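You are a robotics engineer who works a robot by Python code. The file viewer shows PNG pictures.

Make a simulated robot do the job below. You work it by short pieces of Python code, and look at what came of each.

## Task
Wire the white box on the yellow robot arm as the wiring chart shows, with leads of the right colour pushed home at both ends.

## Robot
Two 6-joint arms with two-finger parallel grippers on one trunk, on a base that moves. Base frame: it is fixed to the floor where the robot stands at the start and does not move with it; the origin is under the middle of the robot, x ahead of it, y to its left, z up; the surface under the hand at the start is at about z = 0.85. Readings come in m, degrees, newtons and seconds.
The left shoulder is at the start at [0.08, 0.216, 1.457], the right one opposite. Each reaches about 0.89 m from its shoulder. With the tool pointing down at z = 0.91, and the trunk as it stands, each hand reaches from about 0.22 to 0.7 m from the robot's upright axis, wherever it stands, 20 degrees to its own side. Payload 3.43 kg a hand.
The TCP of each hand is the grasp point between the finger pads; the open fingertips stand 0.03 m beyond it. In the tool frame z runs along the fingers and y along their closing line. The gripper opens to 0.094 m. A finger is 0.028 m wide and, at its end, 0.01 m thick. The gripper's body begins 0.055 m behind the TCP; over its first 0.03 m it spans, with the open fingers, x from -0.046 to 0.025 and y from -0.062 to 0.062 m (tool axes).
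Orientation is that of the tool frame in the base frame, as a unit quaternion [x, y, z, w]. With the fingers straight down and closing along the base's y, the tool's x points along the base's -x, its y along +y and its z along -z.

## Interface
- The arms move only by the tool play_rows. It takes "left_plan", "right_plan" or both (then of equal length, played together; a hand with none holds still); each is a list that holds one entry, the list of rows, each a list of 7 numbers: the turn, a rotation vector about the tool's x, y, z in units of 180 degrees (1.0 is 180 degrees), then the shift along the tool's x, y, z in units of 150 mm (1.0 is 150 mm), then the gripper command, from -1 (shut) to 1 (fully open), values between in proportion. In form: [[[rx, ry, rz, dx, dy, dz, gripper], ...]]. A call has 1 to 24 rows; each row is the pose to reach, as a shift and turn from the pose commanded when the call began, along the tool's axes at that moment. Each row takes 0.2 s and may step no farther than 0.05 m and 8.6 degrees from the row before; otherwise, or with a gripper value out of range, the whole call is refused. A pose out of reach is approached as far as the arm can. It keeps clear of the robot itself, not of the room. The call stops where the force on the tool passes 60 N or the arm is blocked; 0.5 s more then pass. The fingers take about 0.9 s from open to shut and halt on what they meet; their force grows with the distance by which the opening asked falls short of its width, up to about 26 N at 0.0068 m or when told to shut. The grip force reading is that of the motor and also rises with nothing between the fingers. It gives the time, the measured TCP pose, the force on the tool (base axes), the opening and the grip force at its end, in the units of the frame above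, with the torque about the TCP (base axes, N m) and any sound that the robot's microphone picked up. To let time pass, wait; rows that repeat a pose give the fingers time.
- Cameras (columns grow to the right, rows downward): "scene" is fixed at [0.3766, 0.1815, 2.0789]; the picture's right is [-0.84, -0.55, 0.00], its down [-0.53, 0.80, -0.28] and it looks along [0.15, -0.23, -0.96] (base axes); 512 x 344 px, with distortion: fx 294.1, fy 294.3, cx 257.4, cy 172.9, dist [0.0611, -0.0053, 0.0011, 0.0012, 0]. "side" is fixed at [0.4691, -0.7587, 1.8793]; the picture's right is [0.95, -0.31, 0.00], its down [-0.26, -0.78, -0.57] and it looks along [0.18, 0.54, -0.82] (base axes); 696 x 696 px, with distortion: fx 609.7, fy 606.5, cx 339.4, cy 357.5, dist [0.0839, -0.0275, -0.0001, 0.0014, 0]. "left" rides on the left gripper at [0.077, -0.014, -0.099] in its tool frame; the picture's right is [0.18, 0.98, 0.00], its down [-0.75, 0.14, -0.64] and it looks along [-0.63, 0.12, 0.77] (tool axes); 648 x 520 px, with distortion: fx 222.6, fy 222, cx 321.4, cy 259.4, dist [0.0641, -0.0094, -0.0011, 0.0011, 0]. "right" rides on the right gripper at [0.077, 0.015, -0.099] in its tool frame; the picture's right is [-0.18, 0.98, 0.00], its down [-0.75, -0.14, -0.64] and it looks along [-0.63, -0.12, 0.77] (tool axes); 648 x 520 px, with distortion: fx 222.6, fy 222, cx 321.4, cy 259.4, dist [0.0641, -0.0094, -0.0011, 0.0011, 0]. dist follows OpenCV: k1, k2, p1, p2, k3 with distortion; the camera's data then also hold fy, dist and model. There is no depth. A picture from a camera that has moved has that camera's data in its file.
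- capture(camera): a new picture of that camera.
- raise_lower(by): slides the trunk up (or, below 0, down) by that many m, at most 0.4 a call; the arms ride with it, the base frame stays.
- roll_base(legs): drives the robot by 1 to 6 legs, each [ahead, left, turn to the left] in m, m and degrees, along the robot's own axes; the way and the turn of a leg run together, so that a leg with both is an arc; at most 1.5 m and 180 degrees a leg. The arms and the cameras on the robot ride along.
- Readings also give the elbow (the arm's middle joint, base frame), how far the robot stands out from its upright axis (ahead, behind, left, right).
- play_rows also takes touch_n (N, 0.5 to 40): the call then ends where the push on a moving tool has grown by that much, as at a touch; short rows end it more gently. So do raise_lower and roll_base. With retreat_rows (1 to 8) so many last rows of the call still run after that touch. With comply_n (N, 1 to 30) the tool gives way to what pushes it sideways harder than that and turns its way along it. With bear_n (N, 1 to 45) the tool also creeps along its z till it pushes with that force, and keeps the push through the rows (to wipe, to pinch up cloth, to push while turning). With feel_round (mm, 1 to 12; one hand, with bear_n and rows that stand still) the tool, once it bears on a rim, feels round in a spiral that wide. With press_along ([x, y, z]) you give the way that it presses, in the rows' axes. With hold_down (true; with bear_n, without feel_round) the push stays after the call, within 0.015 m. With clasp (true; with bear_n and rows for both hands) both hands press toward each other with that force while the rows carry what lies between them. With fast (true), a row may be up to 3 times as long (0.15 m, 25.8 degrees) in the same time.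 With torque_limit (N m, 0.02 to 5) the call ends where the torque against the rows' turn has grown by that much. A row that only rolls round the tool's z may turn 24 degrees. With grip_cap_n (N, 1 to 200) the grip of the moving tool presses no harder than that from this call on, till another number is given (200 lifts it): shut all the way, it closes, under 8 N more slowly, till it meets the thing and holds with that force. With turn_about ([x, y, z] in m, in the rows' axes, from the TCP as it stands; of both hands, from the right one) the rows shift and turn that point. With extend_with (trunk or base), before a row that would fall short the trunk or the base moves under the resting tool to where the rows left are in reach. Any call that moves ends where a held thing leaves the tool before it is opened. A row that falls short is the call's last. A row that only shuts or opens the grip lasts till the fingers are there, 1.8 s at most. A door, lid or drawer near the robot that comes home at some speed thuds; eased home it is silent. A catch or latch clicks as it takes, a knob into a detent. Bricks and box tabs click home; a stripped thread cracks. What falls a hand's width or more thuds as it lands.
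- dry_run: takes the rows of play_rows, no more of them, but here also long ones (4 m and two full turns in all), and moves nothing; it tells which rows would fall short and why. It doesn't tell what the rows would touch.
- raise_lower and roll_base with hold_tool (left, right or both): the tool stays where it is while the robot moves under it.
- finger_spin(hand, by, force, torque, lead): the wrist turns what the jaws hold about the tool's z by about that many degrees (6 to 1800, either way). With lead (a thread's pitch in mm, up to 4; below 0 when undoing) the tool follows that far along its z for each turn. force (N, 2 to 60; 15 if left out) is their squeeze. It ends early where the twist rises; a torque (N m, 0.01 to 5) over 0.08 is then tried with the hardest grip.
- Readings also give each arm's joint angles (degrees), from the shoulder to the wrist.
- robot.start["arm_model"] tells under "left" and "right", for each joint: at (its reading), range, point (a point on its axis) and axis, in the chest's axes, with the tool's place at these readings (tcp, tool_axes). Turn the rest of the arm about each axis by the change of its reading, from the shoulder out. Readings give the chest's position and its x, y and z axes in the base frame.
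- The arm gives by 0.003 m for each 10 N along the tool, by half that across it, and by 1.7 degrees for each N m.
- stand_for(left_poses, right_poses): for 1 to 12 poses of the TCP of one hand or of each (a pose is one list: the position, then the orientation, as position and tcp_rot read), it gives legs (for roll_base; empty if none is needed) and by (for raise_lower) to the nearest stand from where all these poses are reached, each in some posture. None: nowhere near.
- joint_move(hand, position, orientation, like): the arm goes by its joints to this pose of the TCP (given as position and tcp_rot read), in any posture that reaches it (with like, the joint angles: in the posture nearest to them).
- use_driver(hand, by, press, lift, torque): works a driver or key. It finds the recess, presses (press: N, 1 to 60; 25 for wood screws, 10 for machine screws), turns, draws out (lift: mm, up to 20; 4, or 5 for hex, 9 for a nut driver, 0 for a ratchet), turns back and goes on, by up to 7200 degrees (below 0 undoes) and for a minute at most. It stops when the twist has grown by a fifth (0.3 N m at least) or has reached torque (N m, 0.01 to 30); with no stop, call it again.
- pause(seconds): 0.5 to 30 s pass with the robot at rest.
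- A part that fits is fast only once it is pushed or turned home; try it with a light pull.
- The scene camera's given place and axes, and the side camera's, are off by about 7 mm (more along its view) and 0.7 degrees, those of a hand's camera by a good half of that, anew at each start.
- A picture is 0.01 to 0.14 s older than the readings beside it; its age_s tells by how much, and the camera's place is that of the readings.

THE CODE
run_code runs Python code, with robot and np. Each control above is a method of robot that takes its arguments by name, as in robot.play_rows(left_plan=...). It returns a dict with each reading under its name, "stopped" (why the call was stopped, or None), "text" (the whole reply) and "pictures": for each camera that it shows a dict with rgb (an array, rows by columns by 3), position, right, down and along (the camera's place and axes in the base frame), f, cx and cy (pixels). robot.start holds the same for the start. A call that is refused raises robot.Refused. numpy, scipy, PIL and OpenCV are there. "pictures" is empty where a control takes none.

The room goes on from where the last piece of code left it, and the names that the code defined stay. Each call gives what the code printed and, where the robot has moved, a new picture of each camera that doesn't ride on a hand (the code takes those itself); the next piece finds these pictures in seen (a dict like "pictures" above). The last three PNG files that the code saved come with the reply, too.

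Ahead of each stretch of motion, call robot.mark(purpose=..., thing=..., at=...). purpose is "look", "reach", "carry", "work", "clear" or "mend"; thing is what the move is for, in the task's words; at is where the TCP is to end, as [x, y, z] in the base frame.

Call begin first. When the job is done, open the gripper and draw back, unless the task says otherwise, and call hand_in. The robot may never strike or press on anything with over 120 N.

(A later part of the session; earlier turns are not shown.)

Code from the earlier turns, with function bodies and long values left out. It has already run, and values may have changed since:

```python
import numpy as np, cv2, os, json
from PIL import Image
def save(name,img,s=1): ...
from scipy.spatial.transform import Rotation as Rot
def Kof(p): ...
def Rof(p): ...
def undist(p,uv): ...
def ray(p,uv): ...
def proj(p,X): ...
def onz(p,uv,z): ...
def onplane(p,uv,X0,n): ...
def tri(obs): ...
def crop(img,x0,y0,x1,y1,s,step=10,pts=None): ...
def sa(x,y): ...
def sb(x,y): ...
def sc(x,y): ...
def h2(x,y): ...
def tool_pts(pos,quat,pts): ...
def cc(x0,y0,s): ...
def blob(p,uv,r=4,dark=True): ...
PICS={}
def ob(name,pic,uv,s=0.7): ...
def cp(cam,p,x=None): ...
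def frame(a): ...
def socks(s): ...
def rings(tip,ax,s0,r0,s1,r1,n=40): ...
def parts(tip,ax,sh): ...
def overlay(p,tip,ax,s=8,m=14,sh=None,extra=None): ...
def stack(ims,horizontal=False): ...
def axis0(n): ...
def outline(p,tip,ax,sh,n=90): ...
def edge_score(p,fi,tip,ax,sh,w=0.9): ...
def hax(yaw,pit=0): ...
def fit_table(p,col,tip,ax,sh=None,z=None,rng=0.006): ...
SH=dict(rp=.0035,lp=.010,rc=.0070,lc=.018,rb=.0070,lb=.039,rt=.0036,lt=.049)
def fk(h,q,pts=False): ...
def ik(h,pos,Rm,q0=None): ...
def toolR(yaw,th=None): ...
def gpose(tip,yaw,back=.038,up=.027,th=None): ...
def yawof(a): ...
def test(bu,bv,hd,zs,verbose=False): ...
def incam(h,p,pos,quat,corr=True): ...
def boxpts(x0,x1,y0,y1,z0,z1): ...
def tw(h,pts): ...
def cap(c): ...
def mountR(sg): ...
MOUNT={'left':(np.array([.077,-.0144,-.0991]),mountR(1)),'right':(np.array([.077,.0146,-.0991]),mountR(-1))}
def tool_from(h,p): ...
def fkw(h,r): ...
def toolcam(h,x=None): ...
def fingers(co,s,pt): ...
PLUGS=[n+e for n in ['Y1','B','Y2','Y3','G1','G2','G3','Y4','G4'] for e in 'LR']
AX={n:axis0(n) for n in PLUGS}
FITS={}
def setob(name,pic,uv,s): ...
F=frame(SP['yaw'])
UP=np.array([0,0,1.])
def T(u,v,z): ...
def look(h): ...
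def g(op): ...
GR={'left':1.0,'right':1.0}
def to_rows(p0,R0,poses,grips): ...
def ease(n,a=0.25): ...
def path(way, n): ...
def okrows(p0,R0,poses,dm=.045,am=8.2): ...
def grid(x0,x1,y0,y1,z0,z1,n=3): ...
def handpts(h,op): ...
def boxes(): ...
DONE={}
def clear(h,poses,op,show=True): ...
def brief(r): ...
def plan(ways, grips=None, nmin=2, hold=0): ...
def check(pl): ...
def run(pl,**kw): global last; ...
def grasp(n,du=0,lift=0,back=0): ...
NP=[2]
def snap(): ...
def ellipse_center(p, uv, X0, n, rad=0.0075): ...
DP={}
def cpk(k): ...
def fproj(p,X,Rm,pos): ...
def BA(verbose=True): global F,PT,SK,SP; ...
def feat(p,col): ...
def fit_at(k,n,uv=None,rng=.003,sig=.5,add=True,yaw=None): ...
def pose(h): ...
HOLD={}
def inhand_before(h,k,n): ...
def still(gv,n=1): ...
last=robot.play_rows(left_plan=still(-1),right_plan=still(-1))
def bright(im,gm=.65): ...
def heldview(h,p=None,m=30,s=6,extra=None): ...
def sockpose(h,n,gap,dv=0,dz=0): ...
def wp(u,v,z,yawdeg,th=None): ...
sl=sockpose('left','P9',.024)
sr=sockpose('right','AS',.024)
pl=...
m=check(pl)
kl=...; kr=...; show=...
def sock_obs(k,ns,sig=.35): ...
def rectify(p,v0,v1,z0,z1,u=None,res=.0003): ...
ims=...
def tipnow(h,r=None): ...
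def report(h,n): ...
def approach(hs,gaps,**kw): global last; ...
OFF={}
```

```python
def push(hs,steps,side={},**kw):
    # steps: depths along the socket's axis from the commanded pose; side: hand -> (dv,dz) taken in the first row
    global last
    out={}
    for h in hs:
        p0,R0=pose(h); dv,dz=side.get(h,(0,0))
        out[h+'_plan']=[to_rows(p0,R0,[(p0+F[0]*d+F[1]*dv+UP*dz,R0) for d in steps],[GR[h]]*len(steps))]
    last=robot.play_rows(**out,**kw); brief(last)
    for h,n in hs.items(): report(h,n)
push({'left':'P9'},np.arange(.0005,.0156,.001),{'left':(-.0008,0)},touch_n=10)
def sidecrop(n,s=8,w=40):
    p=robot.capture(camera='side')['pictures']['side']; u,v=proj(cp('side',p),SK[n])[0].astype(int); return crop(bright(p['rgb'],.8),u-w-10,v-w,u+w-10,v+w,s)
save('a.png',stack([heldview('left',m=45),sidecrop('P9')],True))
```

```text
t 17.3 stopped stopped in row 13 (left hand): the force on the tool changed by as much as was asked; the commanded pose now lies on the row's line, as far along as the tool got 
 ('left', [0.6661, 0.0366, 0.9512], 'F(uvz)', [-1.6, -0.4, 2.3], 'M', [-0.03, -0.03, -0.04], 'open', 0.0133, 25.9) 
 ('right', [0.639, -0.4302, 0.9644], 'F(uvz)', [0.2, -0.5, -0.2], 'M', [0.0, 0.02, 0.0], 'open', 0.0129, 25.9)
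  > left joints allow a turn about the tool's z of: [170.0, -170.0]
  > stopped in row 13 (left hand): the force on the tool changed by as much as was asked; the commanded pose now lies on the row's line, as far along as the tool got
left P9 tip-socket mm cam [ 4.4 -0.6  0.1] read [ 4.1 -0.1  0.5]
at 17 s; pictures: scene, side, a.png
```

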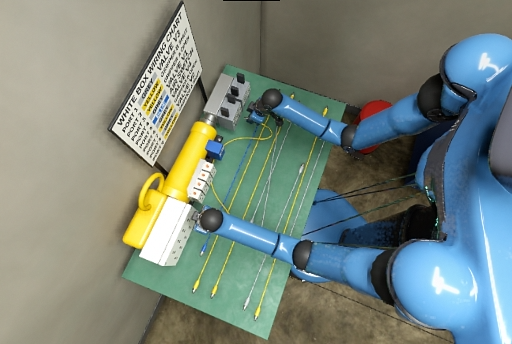

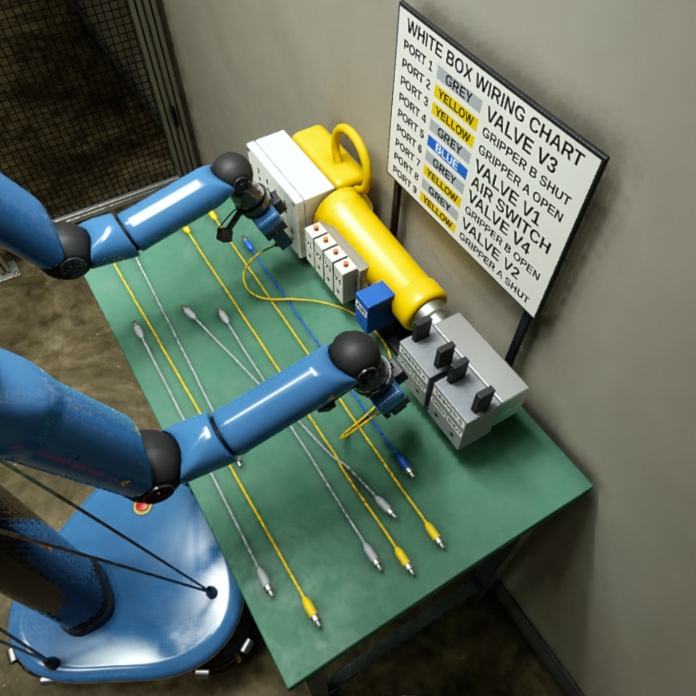

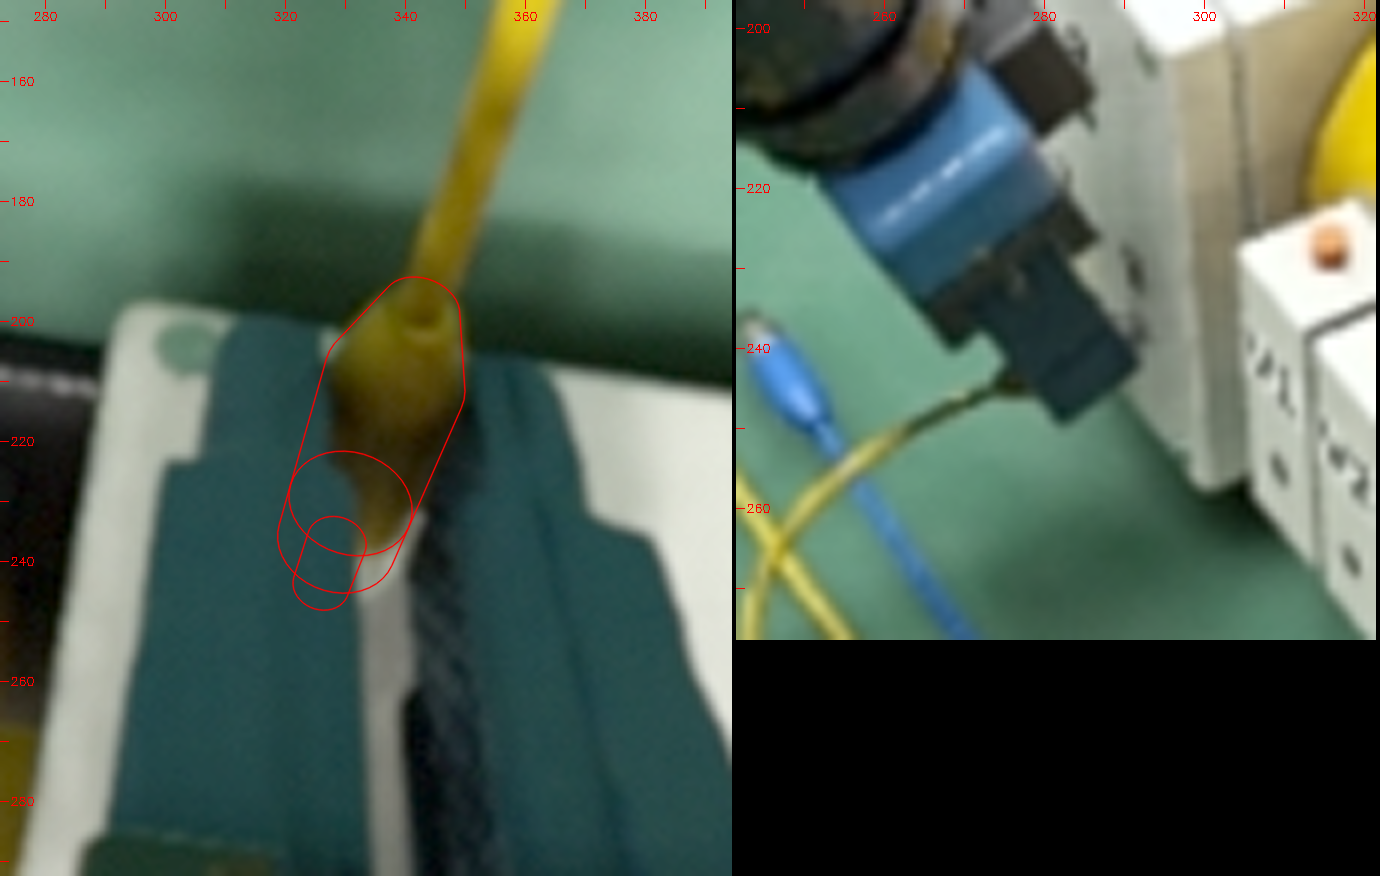

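```python
push({'left':'P9'},np.arange(.0015,.0136,.001),{'left':(-.0002,.0004)},touch_n=20)
save('a.png',stack([heldview('left',m=45),sidecrop('P9')],True))
```

```text
t 20.8 stopped stopped in row 13 (left hand): the force on the tool changed by as much as was asked; the commanded pose now lies on the row's line, as far along as the tool got 
 ('left', [0.6704, 0.0372, 0.9518], 'F(uvz)', [-5.8, -0.5, 5.3], 'M', [-0.06, 0.01, -0.1], 'open', 0.0133, 25.7) 
 ('right', [0.6363, -0.4299, 0.9646], 'F(uvz)', [0.3, -0.2, -0.9], 'M', [0.0, 0.01, -0.01], 'open', 0.0129, 26.3)
  > left joints allow a turn about the tool's z of: [170.0, -170.0]
  > heard: snap
  > stopped in row 13 (left hand): the force on the tool changed by as much as was asked; the commanded pose now lies on the row's line, as far along as the tool got
left P9 tip-socket mm cam [ 7.3  0.2 -0.4] read [8.3 0.5 0.9]
at 21 s; pictures: scene, side, a.png
```

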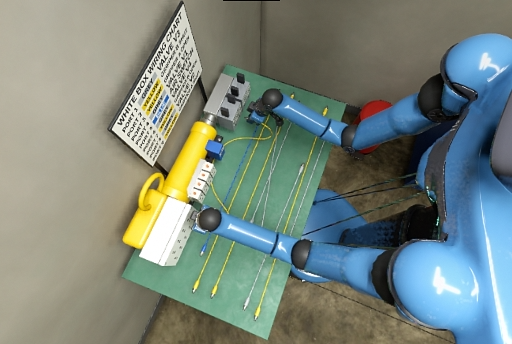

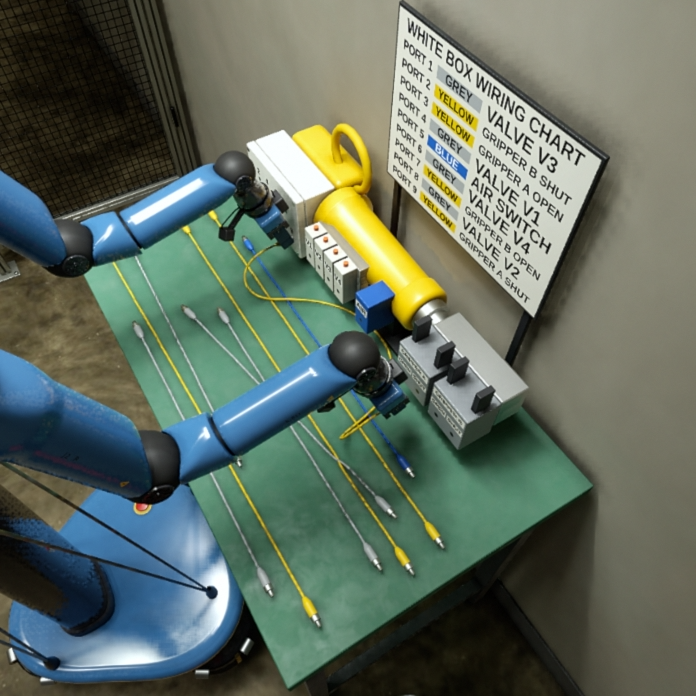

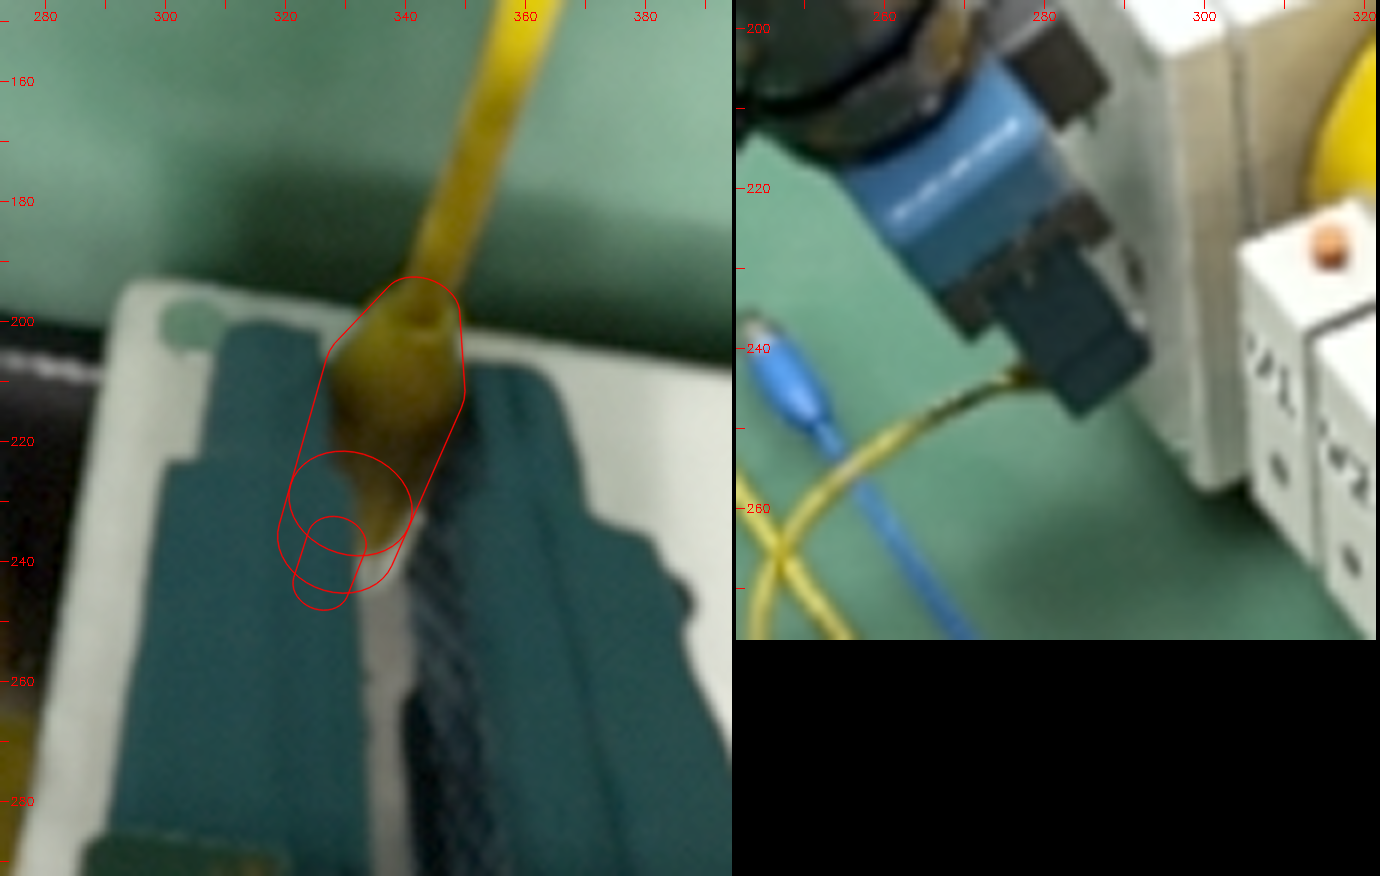

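```python
push({'left':'P9'},[-.0015,-.003,-.004,-.004,-.004],{'left':(-.0003,.0008)})
```

```text
t 21.9 stopped None 
 ('left', [0.6702, 0.0369, 0.9516], 'F(uvz)', [-0.0, -2.9, 1.3], 'M', [-0.05, 0.02, -0.09], 'open', 0.0133, 26.1) 
 ('right', [0.6387, -0.4313, 0.9636], 'F(uvz)', [-0.7, -0.5, -0.6], 'M', [0.01, -0.01, -0.01], 'open', 0.0129, 26.3)
  > left joints allow a turn about the tool's z of: [170.0, -170.0]
left P9 tip-socket mm cam [ 7.5  0.  -0.2] read [8.2 0.5 1. ]
at 22 s; pictures: scene, side
```

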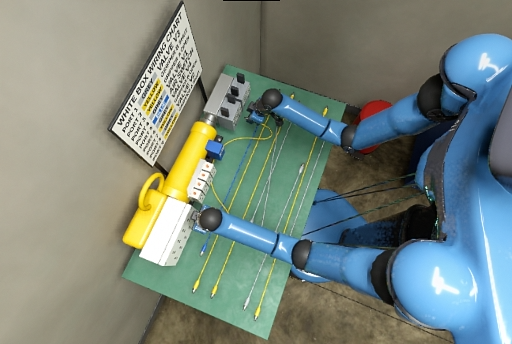

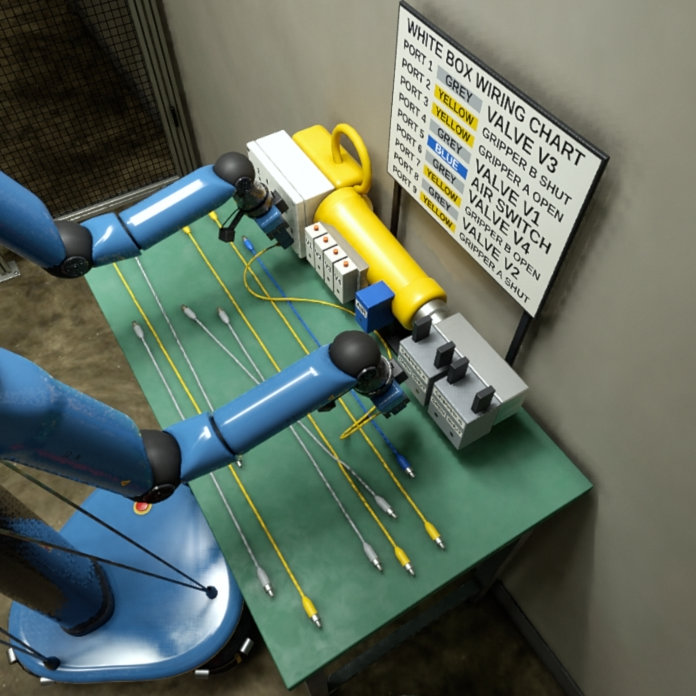

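```python
robot.mark(purpose='work',thing='yellow lead into gripper A SHUT',at=list(sockpose('right','AS',-.008)[0]))
p0,R0=pose('right'); print('start tip',(F@(p0+R0@HOLD['right'][0]-SK['AS'])*1000).round(1))
OFF={'right':(0,0)}
approach({'right':'AS'},[.018,.012,.007,.004]+list(np.arange(.003,-.0031,-.001))+[-.003],touch_n=6)
```

```text
start tip [-23.4   0.2  -1.8]
t 24.5 stopped None 
 ('left', [0.6702, 0.0369, 0.9516], 'F(uvz)', [2.4, -0.6, -0.2], 'M', [0.01, 0.01, 0.01], 'open', 0.0133, 26.3) 
 ('right', [0.6625, -0.4309, 0.9662], 'F(uvz)', [-5.1, 0.0, 1.4], 'M', [-0.03, 0.12, 0.0], 'open', 0.0129, 25.4)
  > right joints allow a turn about the tool's z of: [170.0, -170.0]
right AS tip-socket mm cam [ 1.5 -0.5  0.4] read [0.6 0.3 0.5]
at 25 s; pictures: scene, side
```

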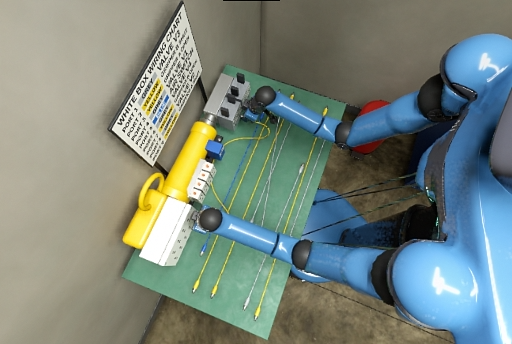

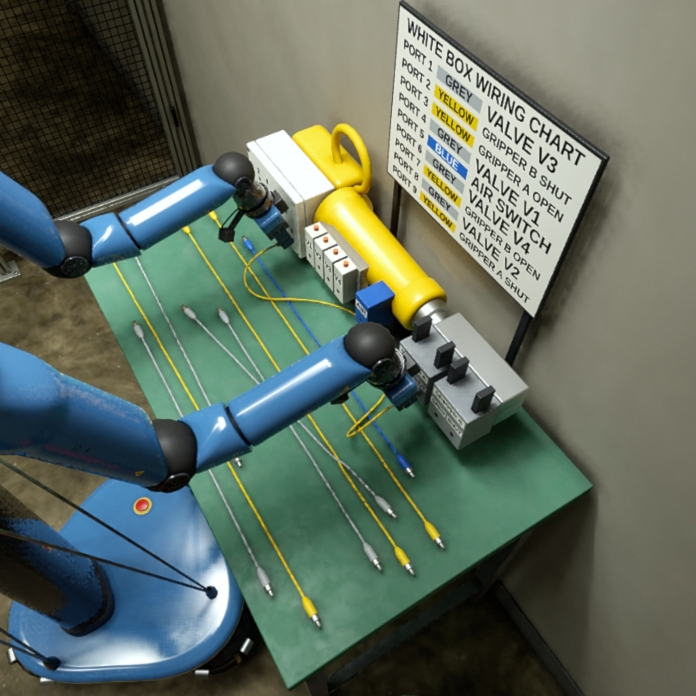

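```python
push({'right':'AS'},np.arange(.001,.0181,.001),touch_n=15)
save('a.png',stack([heldview('right',m=45),sidecrop('AS')],True))
```

```text
t 27.8 stopped stopped in row 14 (right hand): the force on the tool changed by as much as was asked; the commanded pose now lies on the row's line, as far along as the tool got 
 ('left', [0.6701, 0.0368, 0.9516], 'F(uvz)', [-2.4, -0.3, 2.8], 'M', [0.04, -0.02, -0.02], 'open', 0.0133, 25.9) 
 ('right', [0.6695, -0.4305, 0.9663], 'F(uvz)', [-2.9, -0.9, 0.2], 'M', [-0.03, 0.11, 0.05], 'open', 0.0129, 25.7)
  > right joints allow a turn about the tool's z of: [170.0, -170.0]
  > heard: snap
  > stopped in row 14 (right hand): the force on the tool changed by as much as was asked; the commanded pose now lies on the row's line, as far along as the tool got
right AS tip-socket mm cam [6.1 1.6 0.6] read [7.2 0.9 0.2]
at 28 s; pictures: scene, side, a.png
```

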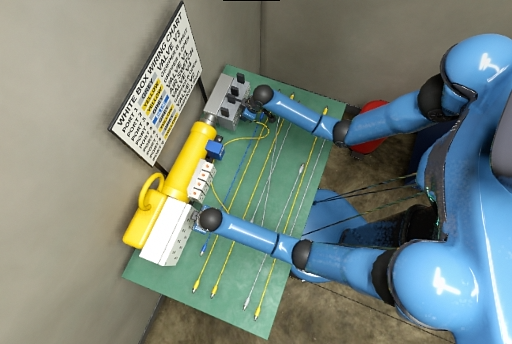

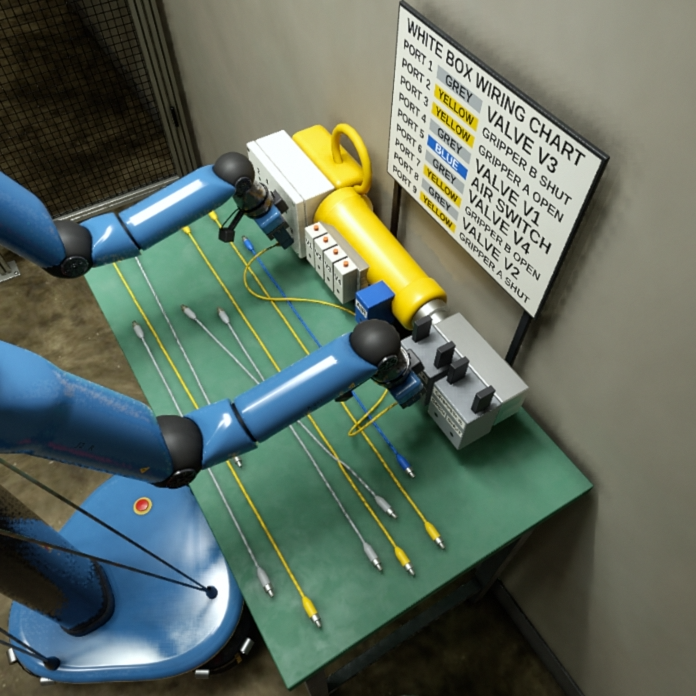

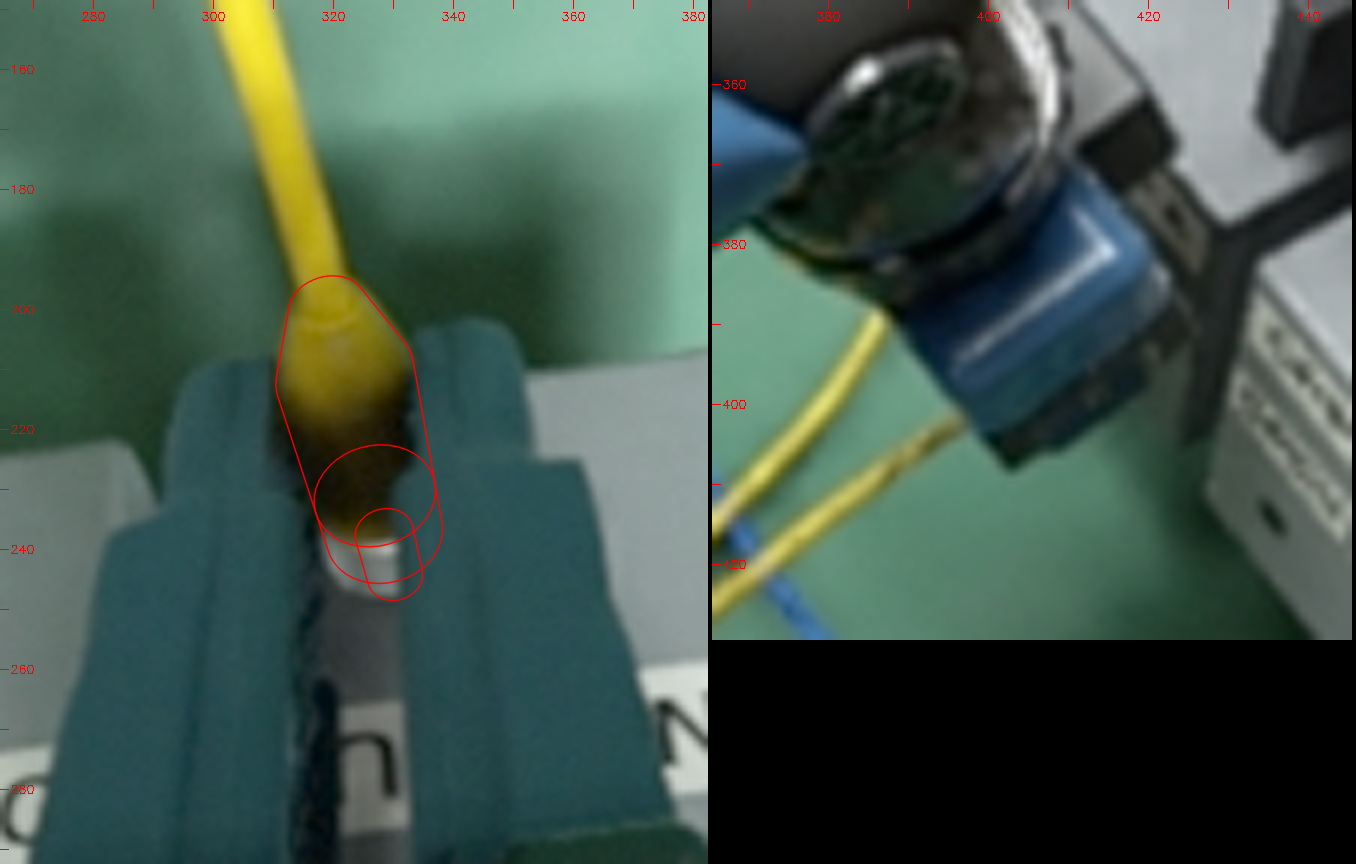

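```python
robot.mark(purpose='work',thing='yellow lead, light pull at both ends',at=list(pose('right')[0]-F[0]*.004))
push({'left':'P9','right':'AS'},[-.002,-.004,-.004,-.004,-.004])
```

```text
t 28.8 stopped None 
 ('left', [0.67, 0.0369, 0.9514], 'F(uvz)', [3.0, 0.3, 2.9], 'M', [0.02, -0.16, -0.02], 'open', 0.0133, 26.7) 
 ('right', [0.6697, -0.4312, 0.9672], 'F(uvz)', [2.6, -0.5, 0.0], 'M', [0.02, -0.1, 0.02], 'open', 0.0129, 25.8)
  > left joints allow a turn about the tool's z of: [170.0, -170.0]
  > right joints allow a turn about the tool's z of: [170.0, -170.0]
left P9 tip-socket mm cam [7.3 0.1 0.2] read [8.2 0.4 1.1]
right AS tip-socket mm cam [7.2 0.4 2.1] read [8.1 0.  2. ]
at 29 s; pictures: scene, side
```

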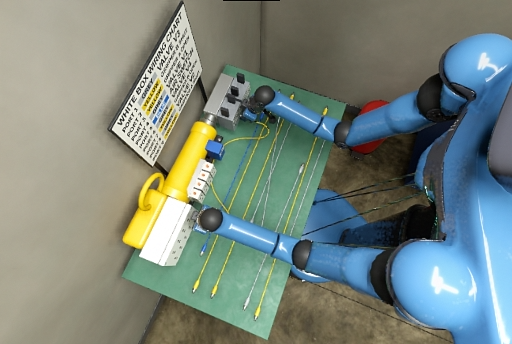

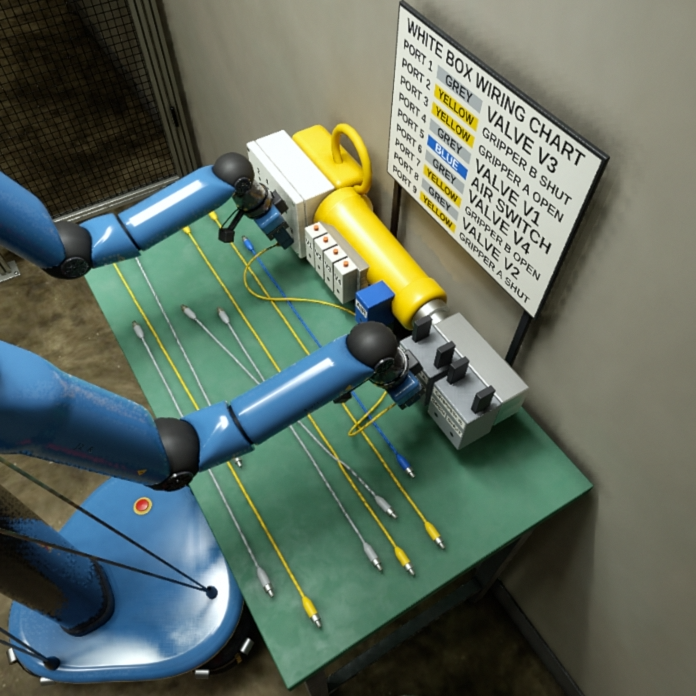

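```python
DIFF=[]
def fused(h):
    r=robot.capture(camera=h); p=r['pictures'][h]; t,Rm=tool_from(h,p)
    t2=np.array(last[h+'_position']); R2=Rot.from_quat(last[h+'_tcp_rot']).as_matrix()
    d=Rot.from_matrix(Rm.T@R2).as_rotvec(); DIFF.append((h,Rm.T@(t2-t),d))
    t=(t+t2)/2; Rm=Rm@Rot.from_rotvec(d/2).as_matrix()
    q=dict(p); q['raw']=np.array(p['position']); q['position']=t+Rm@MOUNT[h][0]; q['right'],q['down'],q['along']=(Rm@MOUNT[h][1]).T
    return q
def snap():
    i=NP[0]; NP[0]+=1
    for h in('left','right'): PICS[h[0].upper()+str(i)]=(h,fused(h))
    return 'L%d'%i,'R%d'%i
def pose(h):
    p=fused(h); DIFF.pop(); t,Rm=tool_from(h,p)
    k=[k for k in PICS if k[0]==h[0].upper()][-1]
    if k in DP and np.allclose(PICS[k][1]['position'],p['position'],atol=1e-5):
        a=cp(h,p); b=cpk(k); dR=Rof(b)@Rof(a).T
        return b['position']+dR@(t-a['position']),dR@Rm
    return t,Rm
def release(hs,thing,op=.027,d=(-.018,0,.036)):
    global last
    out={}
    for h,n in hs.items():
        p0,R0=pose(h); e=T(*d); ps=[(p0,R0)]+[(p0+e*s,R0) for s in(.2,.55,.88,1)]
        out[h+'_plan']=[to_rows(p0,R0,ps,[g(op)]*5)]; GR[h]=g(op); DONE[n]=HOLD[h][2]
    robot.mark(purpose='clear',thing=thing,at=list(p0+e))
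    last=robot.play_rows(**out); brief(last)
def seated(k,n,s=8,m=14):
    p=cpk(k); p=dict(p); p['rgb']=bright(p['rgb'],.75); return overlay(p,SK[n]+F[0]*SH['lp'],F[0],s=s,m=m)
release({'left':'P9','right':'AS'},'yellow lead')
kl,kr=snap()
save('a.png',stack([show(kl),show(kr)])); save('b.png',stack([seated(kl,'P9'),seated(kr,'AS'),sidecrop('P9'),sidecrop('AS')],True))
```

```text
t 31.7 stopped None 
 ('left', [0.6514, 0.0356, 0.9867], 'F(uvz)', [-0.3, -0.1, -0.5], 'M', [0.01, 0.02, 0.01], 'open', 0.0273, 0.1) 
 ('right', [0.648, -0.4316, 1.0016], 'F(uvz)', [0.2, -0.5, -0.1], 'M', [-0.02, 0.01, 0.01], 'open', 0.027, 0.0)
  > left joints allow a turn about the tool's z of: [170.0, -170.0]
  > right joints allow a turn about the tool's z of: [170.0, -160.0]
at 32 s; pictures: scene, side, a.png
```

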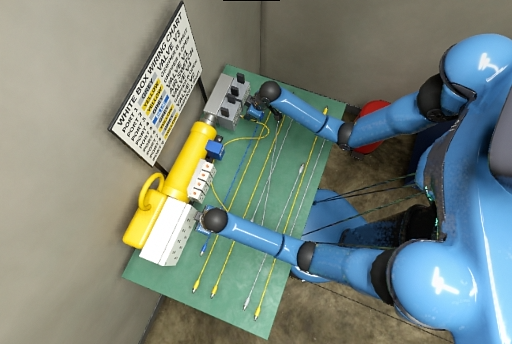

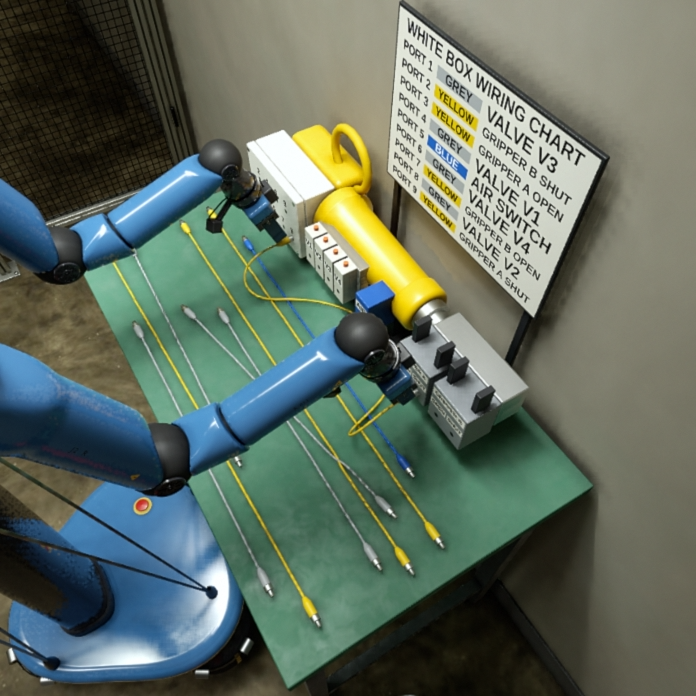

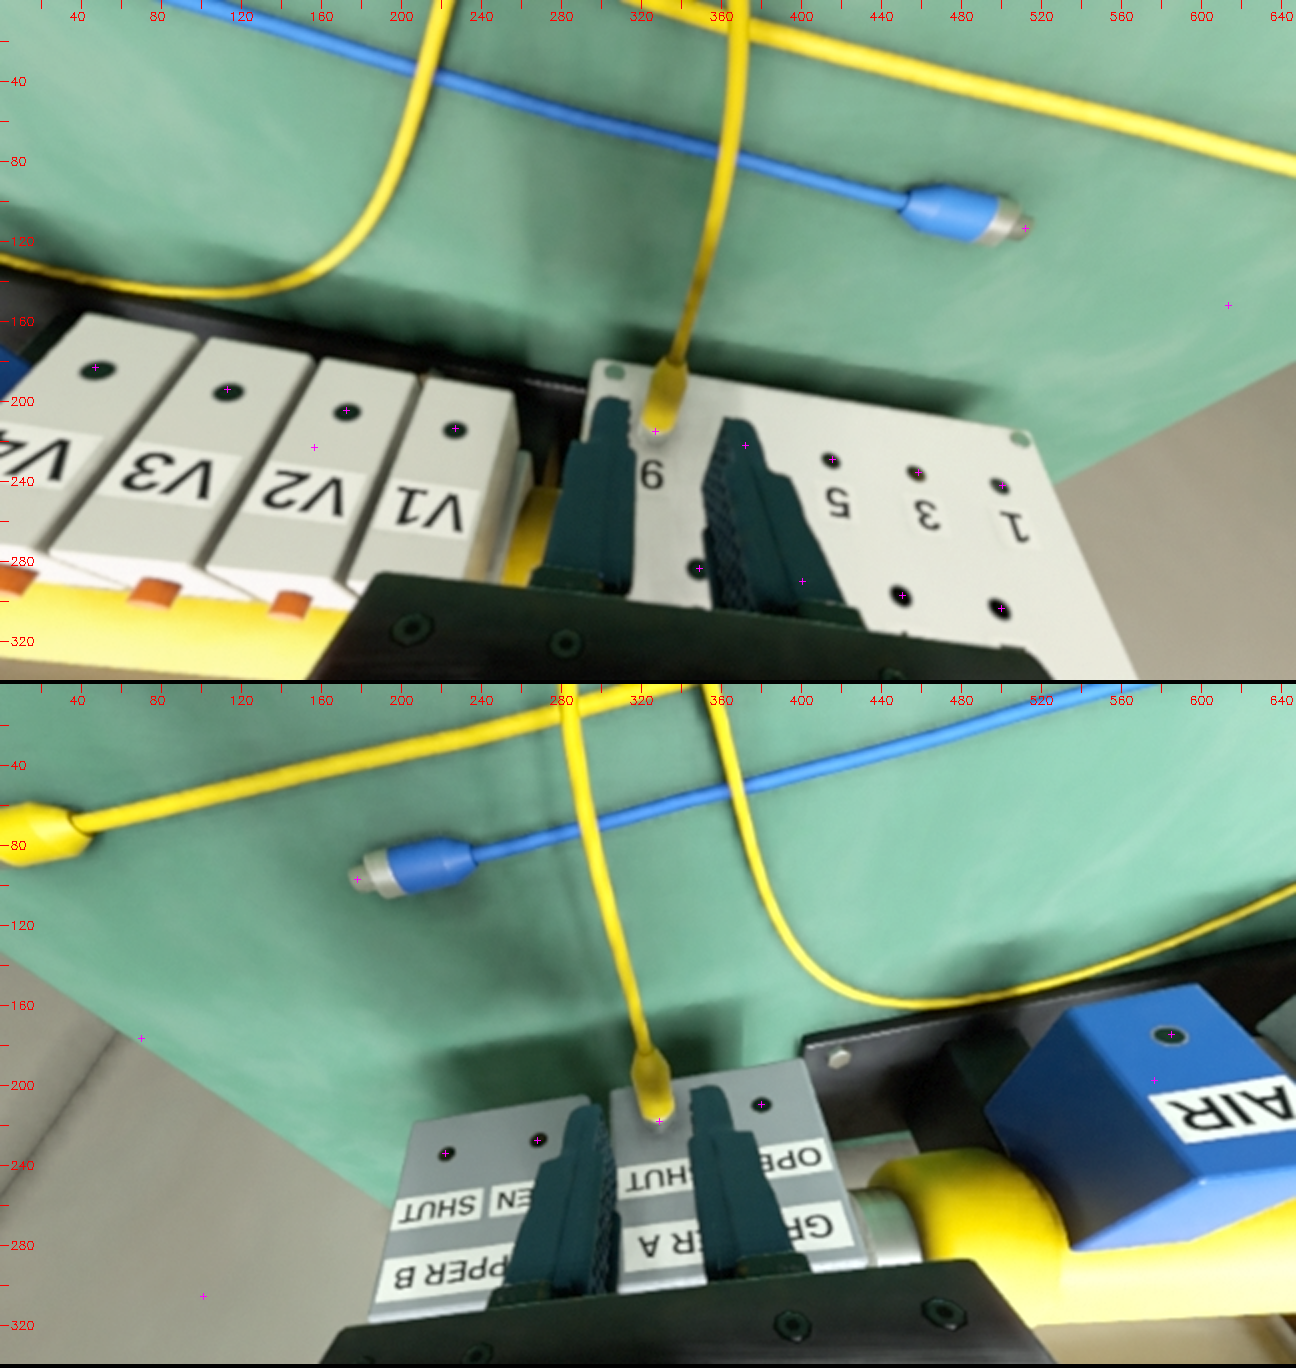

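```python
ims=[sock_obs(kl,['V4','V3','V2','V1','P5','P3','P1','P2','P4']),sock_obs(kr,['BS','BO','AO','AIR'])]
ims.append(stack([fit_at(k,n) for k,n in[('L4','BL'),(kl,'BL'),('R4','BR'),(kr,'BR')]],True))
BA()
ims.append(stack([seated(kl,'P9'),seated(kr,'AS')],True))
save('a.png',stack(ims))
for n,ks in(('BL',['L4',kl]),('BR',['R4',kr])): AX[n]=sum(FITS[k,n][1] for k in ks)+axis0(n); AX[n]/=np.linalg.norm(AX[n]); print(F@PT['t'+n],np.degrees(yawof(AX[n])-SP['yaw']))
hl=grasp('BL',0,.016); hr=grasp('BR',0,.016)
pl=plan({'left':[wp(.625,.095,.975,55),grasp('BL',0,.05,-.003),hl],'right':[wp(.615,-.48,.99,-55),grasp('BR',0,.06,-.003),hr]},{'left':(g(.032),0,.5),'right':(g(.032),0,.5)}); m=check(pl)
```

```text
L5 V4 dv,dz [1.3 1.2] r 4.3
L5 V3 dv,dz [1.  1.2] r 4.2
L5 V2 dv,dz [0.6 1.1] r 4.2
L5 V1 dv,dz [0.3 1. ] r 4.1
L5 P5 dv,dz [-0.9  0.8] r 4.1
L5 P3 dv,dz [-1.1  0.7] r 4.1
L5 P1 dv,dz [-1.5  0.8] r 4.2
L5 P2 dv,dz [-0.9  0.4] r 4.2
L5 P4 dv,dz [-0.8  0.4] r 4.2
R5 BS dv,dz [0.5 0.3] r 4.1
R5 BO dv,dz [0.4 0.2] r 4.1
R5 AO dv,dz [-0.   0.3] r 4.1
R5 AIR dv,dz [-0.8  0.5] r 4.1
L4 BL d [-0.7  0.2 -0. ] yaw 88.6 0.46
L5 BL d [ 0.5 -0.  -0. ] yaw 88.7 0.47
R4 BR d [-0.1 -0.5 -0.1] yaw -89.0 0.47
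R5 BR d [ 0.7 -0.5 -0.1] yaw -89.3 0.49
cost 47.1 396
side [3.  3.9 2.4] [-0.1  -0.08  0.47] sd [2.7 2.7 1.7]
scene [ -0.3   0.8 -10.7] [ 0.26 -0.34 -0.64] sd [4.4 4.3 2.7]
left [-7.   1.   5.7] [-0.15 -0.38 -0.02] sd [0.3 0.5 0.5]
right [-2.8  0.8  2.3] [ 0.02  0.19 -0.47] sd [0.2 0.5 0.5]
yaw=0.2224(1.4) uP=0.6986(0.4) vP=0.1972(1.2) dP=0.0401(0.1) zP=0.9244(0.7) zT=0.9846(0.7) uV=0.6985(0.5) vV=-0.0414(1.0) dV=0.0380(0.1) zV=0.9395(0.7) uA=0.6992(0.8) vA=-0.2402(1.2) zA=0.9381(0.9) uG=0.6983(0.7) vG=-0.3869(1.0) dG=0.0441(0.3) DG=0.1002(0.4) zG=0.9386(0.8) zt=0.8578(0.7) fw=0.0133(0.1) fz=0.0285(0.6) sx=0.0241(0.5) sz=-0.0640(0.7) sy1=0.0389(0.4) sy2=0.0213(0.2) 12.742506179701298
L1 [-0.2  0.2  0. ] [-0.    0.01 -0.04]
R1 [ 0.   0.4 -0.7] [-0.05  0.02 -0.04]
L2 [-0.6 -0.9 -0.1] [ 0.05 -0.05 -0.01]
R2 [ 0.2 -0.5 -0.2] [0.05 0.   0.05]
L4 [ 0.3 -0.5  0.1] [0.03 0.05 0.01]
R4 [ 0.2 -0.1  0.3] [ 0.01  0.   -0.01]
L5 [ 0.1 -0.3 -0.6] [0.04 0.   0.06]
R5 [-0.  -0.1 -0.3] [ 0.02  0.01 -0.  ]
[0.6306 0.1614 0.8579] 88.95534467000503
[ 0.6246 -0.5353  0.8579] -89.60775220087439
left clear [(('body', 'box'), 22, 13), (('finger', 'plugP9'), 24, 0), (('finger', 'box'), 25, 0), (('cam', 'plugP9'), 28, 15)]
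right clear [(('body', 'plugAS'), 16, 15), (('finger', 'plugAS'), 26, 15), (('body', 'grips'), 27, 13), (('finger', 'grips'), 28, 0)]
rows 16 dry: every row is in reach
at 32 s; pictures: scene, side
```

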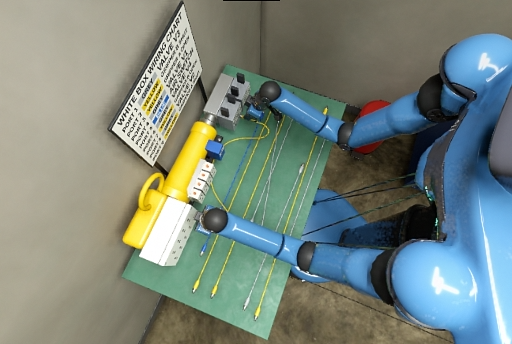

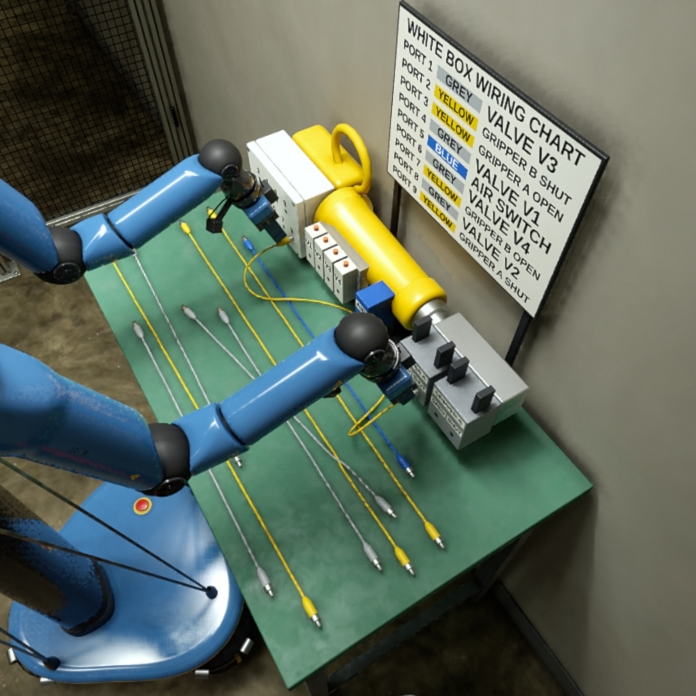

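```python
print([ (f_,Image.open(f_).size,os.path.getsize(f_)) for f_ in os.listdir('.') if f_.endswith('.png')][:10], len(os.listdir('.')))
print([i.shape for i in ims])
save('c.png',stack([seated(kl,'P9'),seated(kr,'AS')],True))
```

```text
[('side_chart.png', (1000, 1320), 1142752), ('left0.png', (1296, 1040), 1016316), ('a.png', (2038, 1188), 852189), ('c.png', (1280, 720), 577159), ('right0.png', (1296, 1040), 1195294), ('b.png', (2112, 640), 889420)] 13
[(137, 1269, 3), (137, 564, 3), (282, 2038, 3), (616, 832, 3)]
at 32 s; pictures: c.png
```

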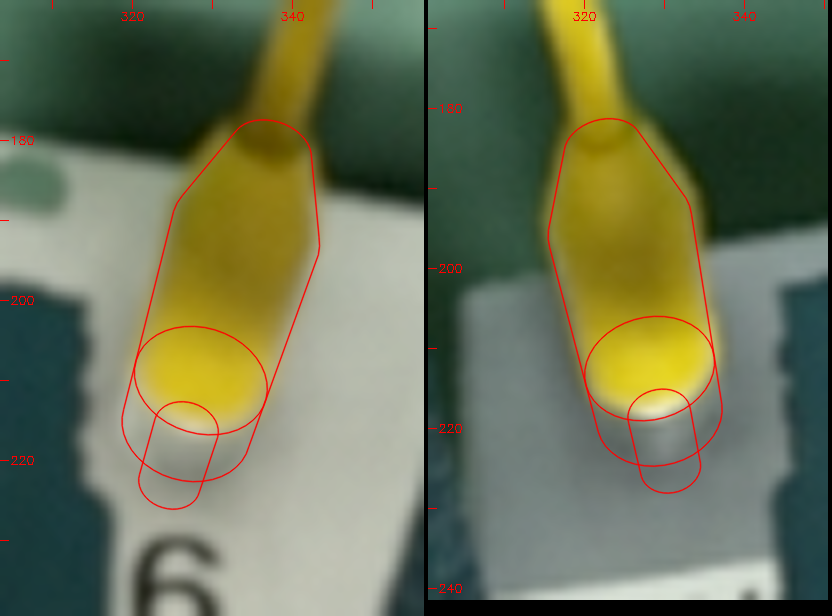

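```python
def save(name,img,s=1):
    s=min(s,1900/img.shape[1],1900/img.shape[0])
    if s!=1: img=cv2.resize(img,None,fx=s,fy=s,interpolation=cv2.INTER_CUBIC if s>1 else cv2.INTER_AREA)
    Image.fromarray(np.ascontiguousarray(img)).save(name)
def show(k,s=2,y1=340):
    p=cpk(k); X=np.array(list(SK.values())); ok=((X-p['position'])@p['along'])>.02
    q=proj(p,X[ok]); c=((X[ok]-p['position'])@Rof(p)); q=q[np.hypot(c[:,0],c[:,1])/c[:,2]<2]
    return crop(bright(p['rgb'],.8),0,0,648,y1,s,20,pts=q)
def err(tg):
    for h,t in tg.items():
        p,Rm=pose(h); print(h,'err mm',(F@(p-t[0])*1000).round(1),'deg',np.degrees(Rot.from_matrix(t[1].T@Rm).as_rotvec()).round(2))
robot.mark(purpose='reach',thing='blue lead',at=list(hl[0])); run(pl)
kl,kr=snap(); err({'left':hl,'right':hr})
ims=[fit_at(kl,'BL'),fit_at(kr,'BR')]
save('a.png',stack([show(kl),show(kr)])); save('b.png',stack(ims+[seated(kr,'AS',s=5)],True))
```

```text
t 35.4 stopped None 
 ('left', [0.6291, 0.1247, 0.9003], 'F(uvz)', [0.1, 0.5, 0.8], 'M', [0.05, -0.01, -0.01], 'open', 0.031, 0.1) 
 ('right', [0.6259, -0.4976, 0.9019], 'F(uvz)', [-0.6, 0.2, -0.7], 'M', [-0.02, 0.01, -0.02], 'open', 0.0318, 0.0)
  > left joints allow a turn about the tool's z of: [260.0, -80.0]
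  > right joints allow a turn about the tool's z of: [80.0, -260.0]
left err mm [-1.1  0.5 -0.2] deg [-0.08  0.16  0.09]
right err mm [ 1.9 -0.5  0.9] deg [ 0.19 -0.2   0.01]
L6 BL d [-1.9  1.1 -0. ] yaw 89.3 0.36
R6 BR d [-0.8 -1.  -0.1] yaw -90.1 0.38
at 35 s; pictures: scene, side, a.png, b.png
```

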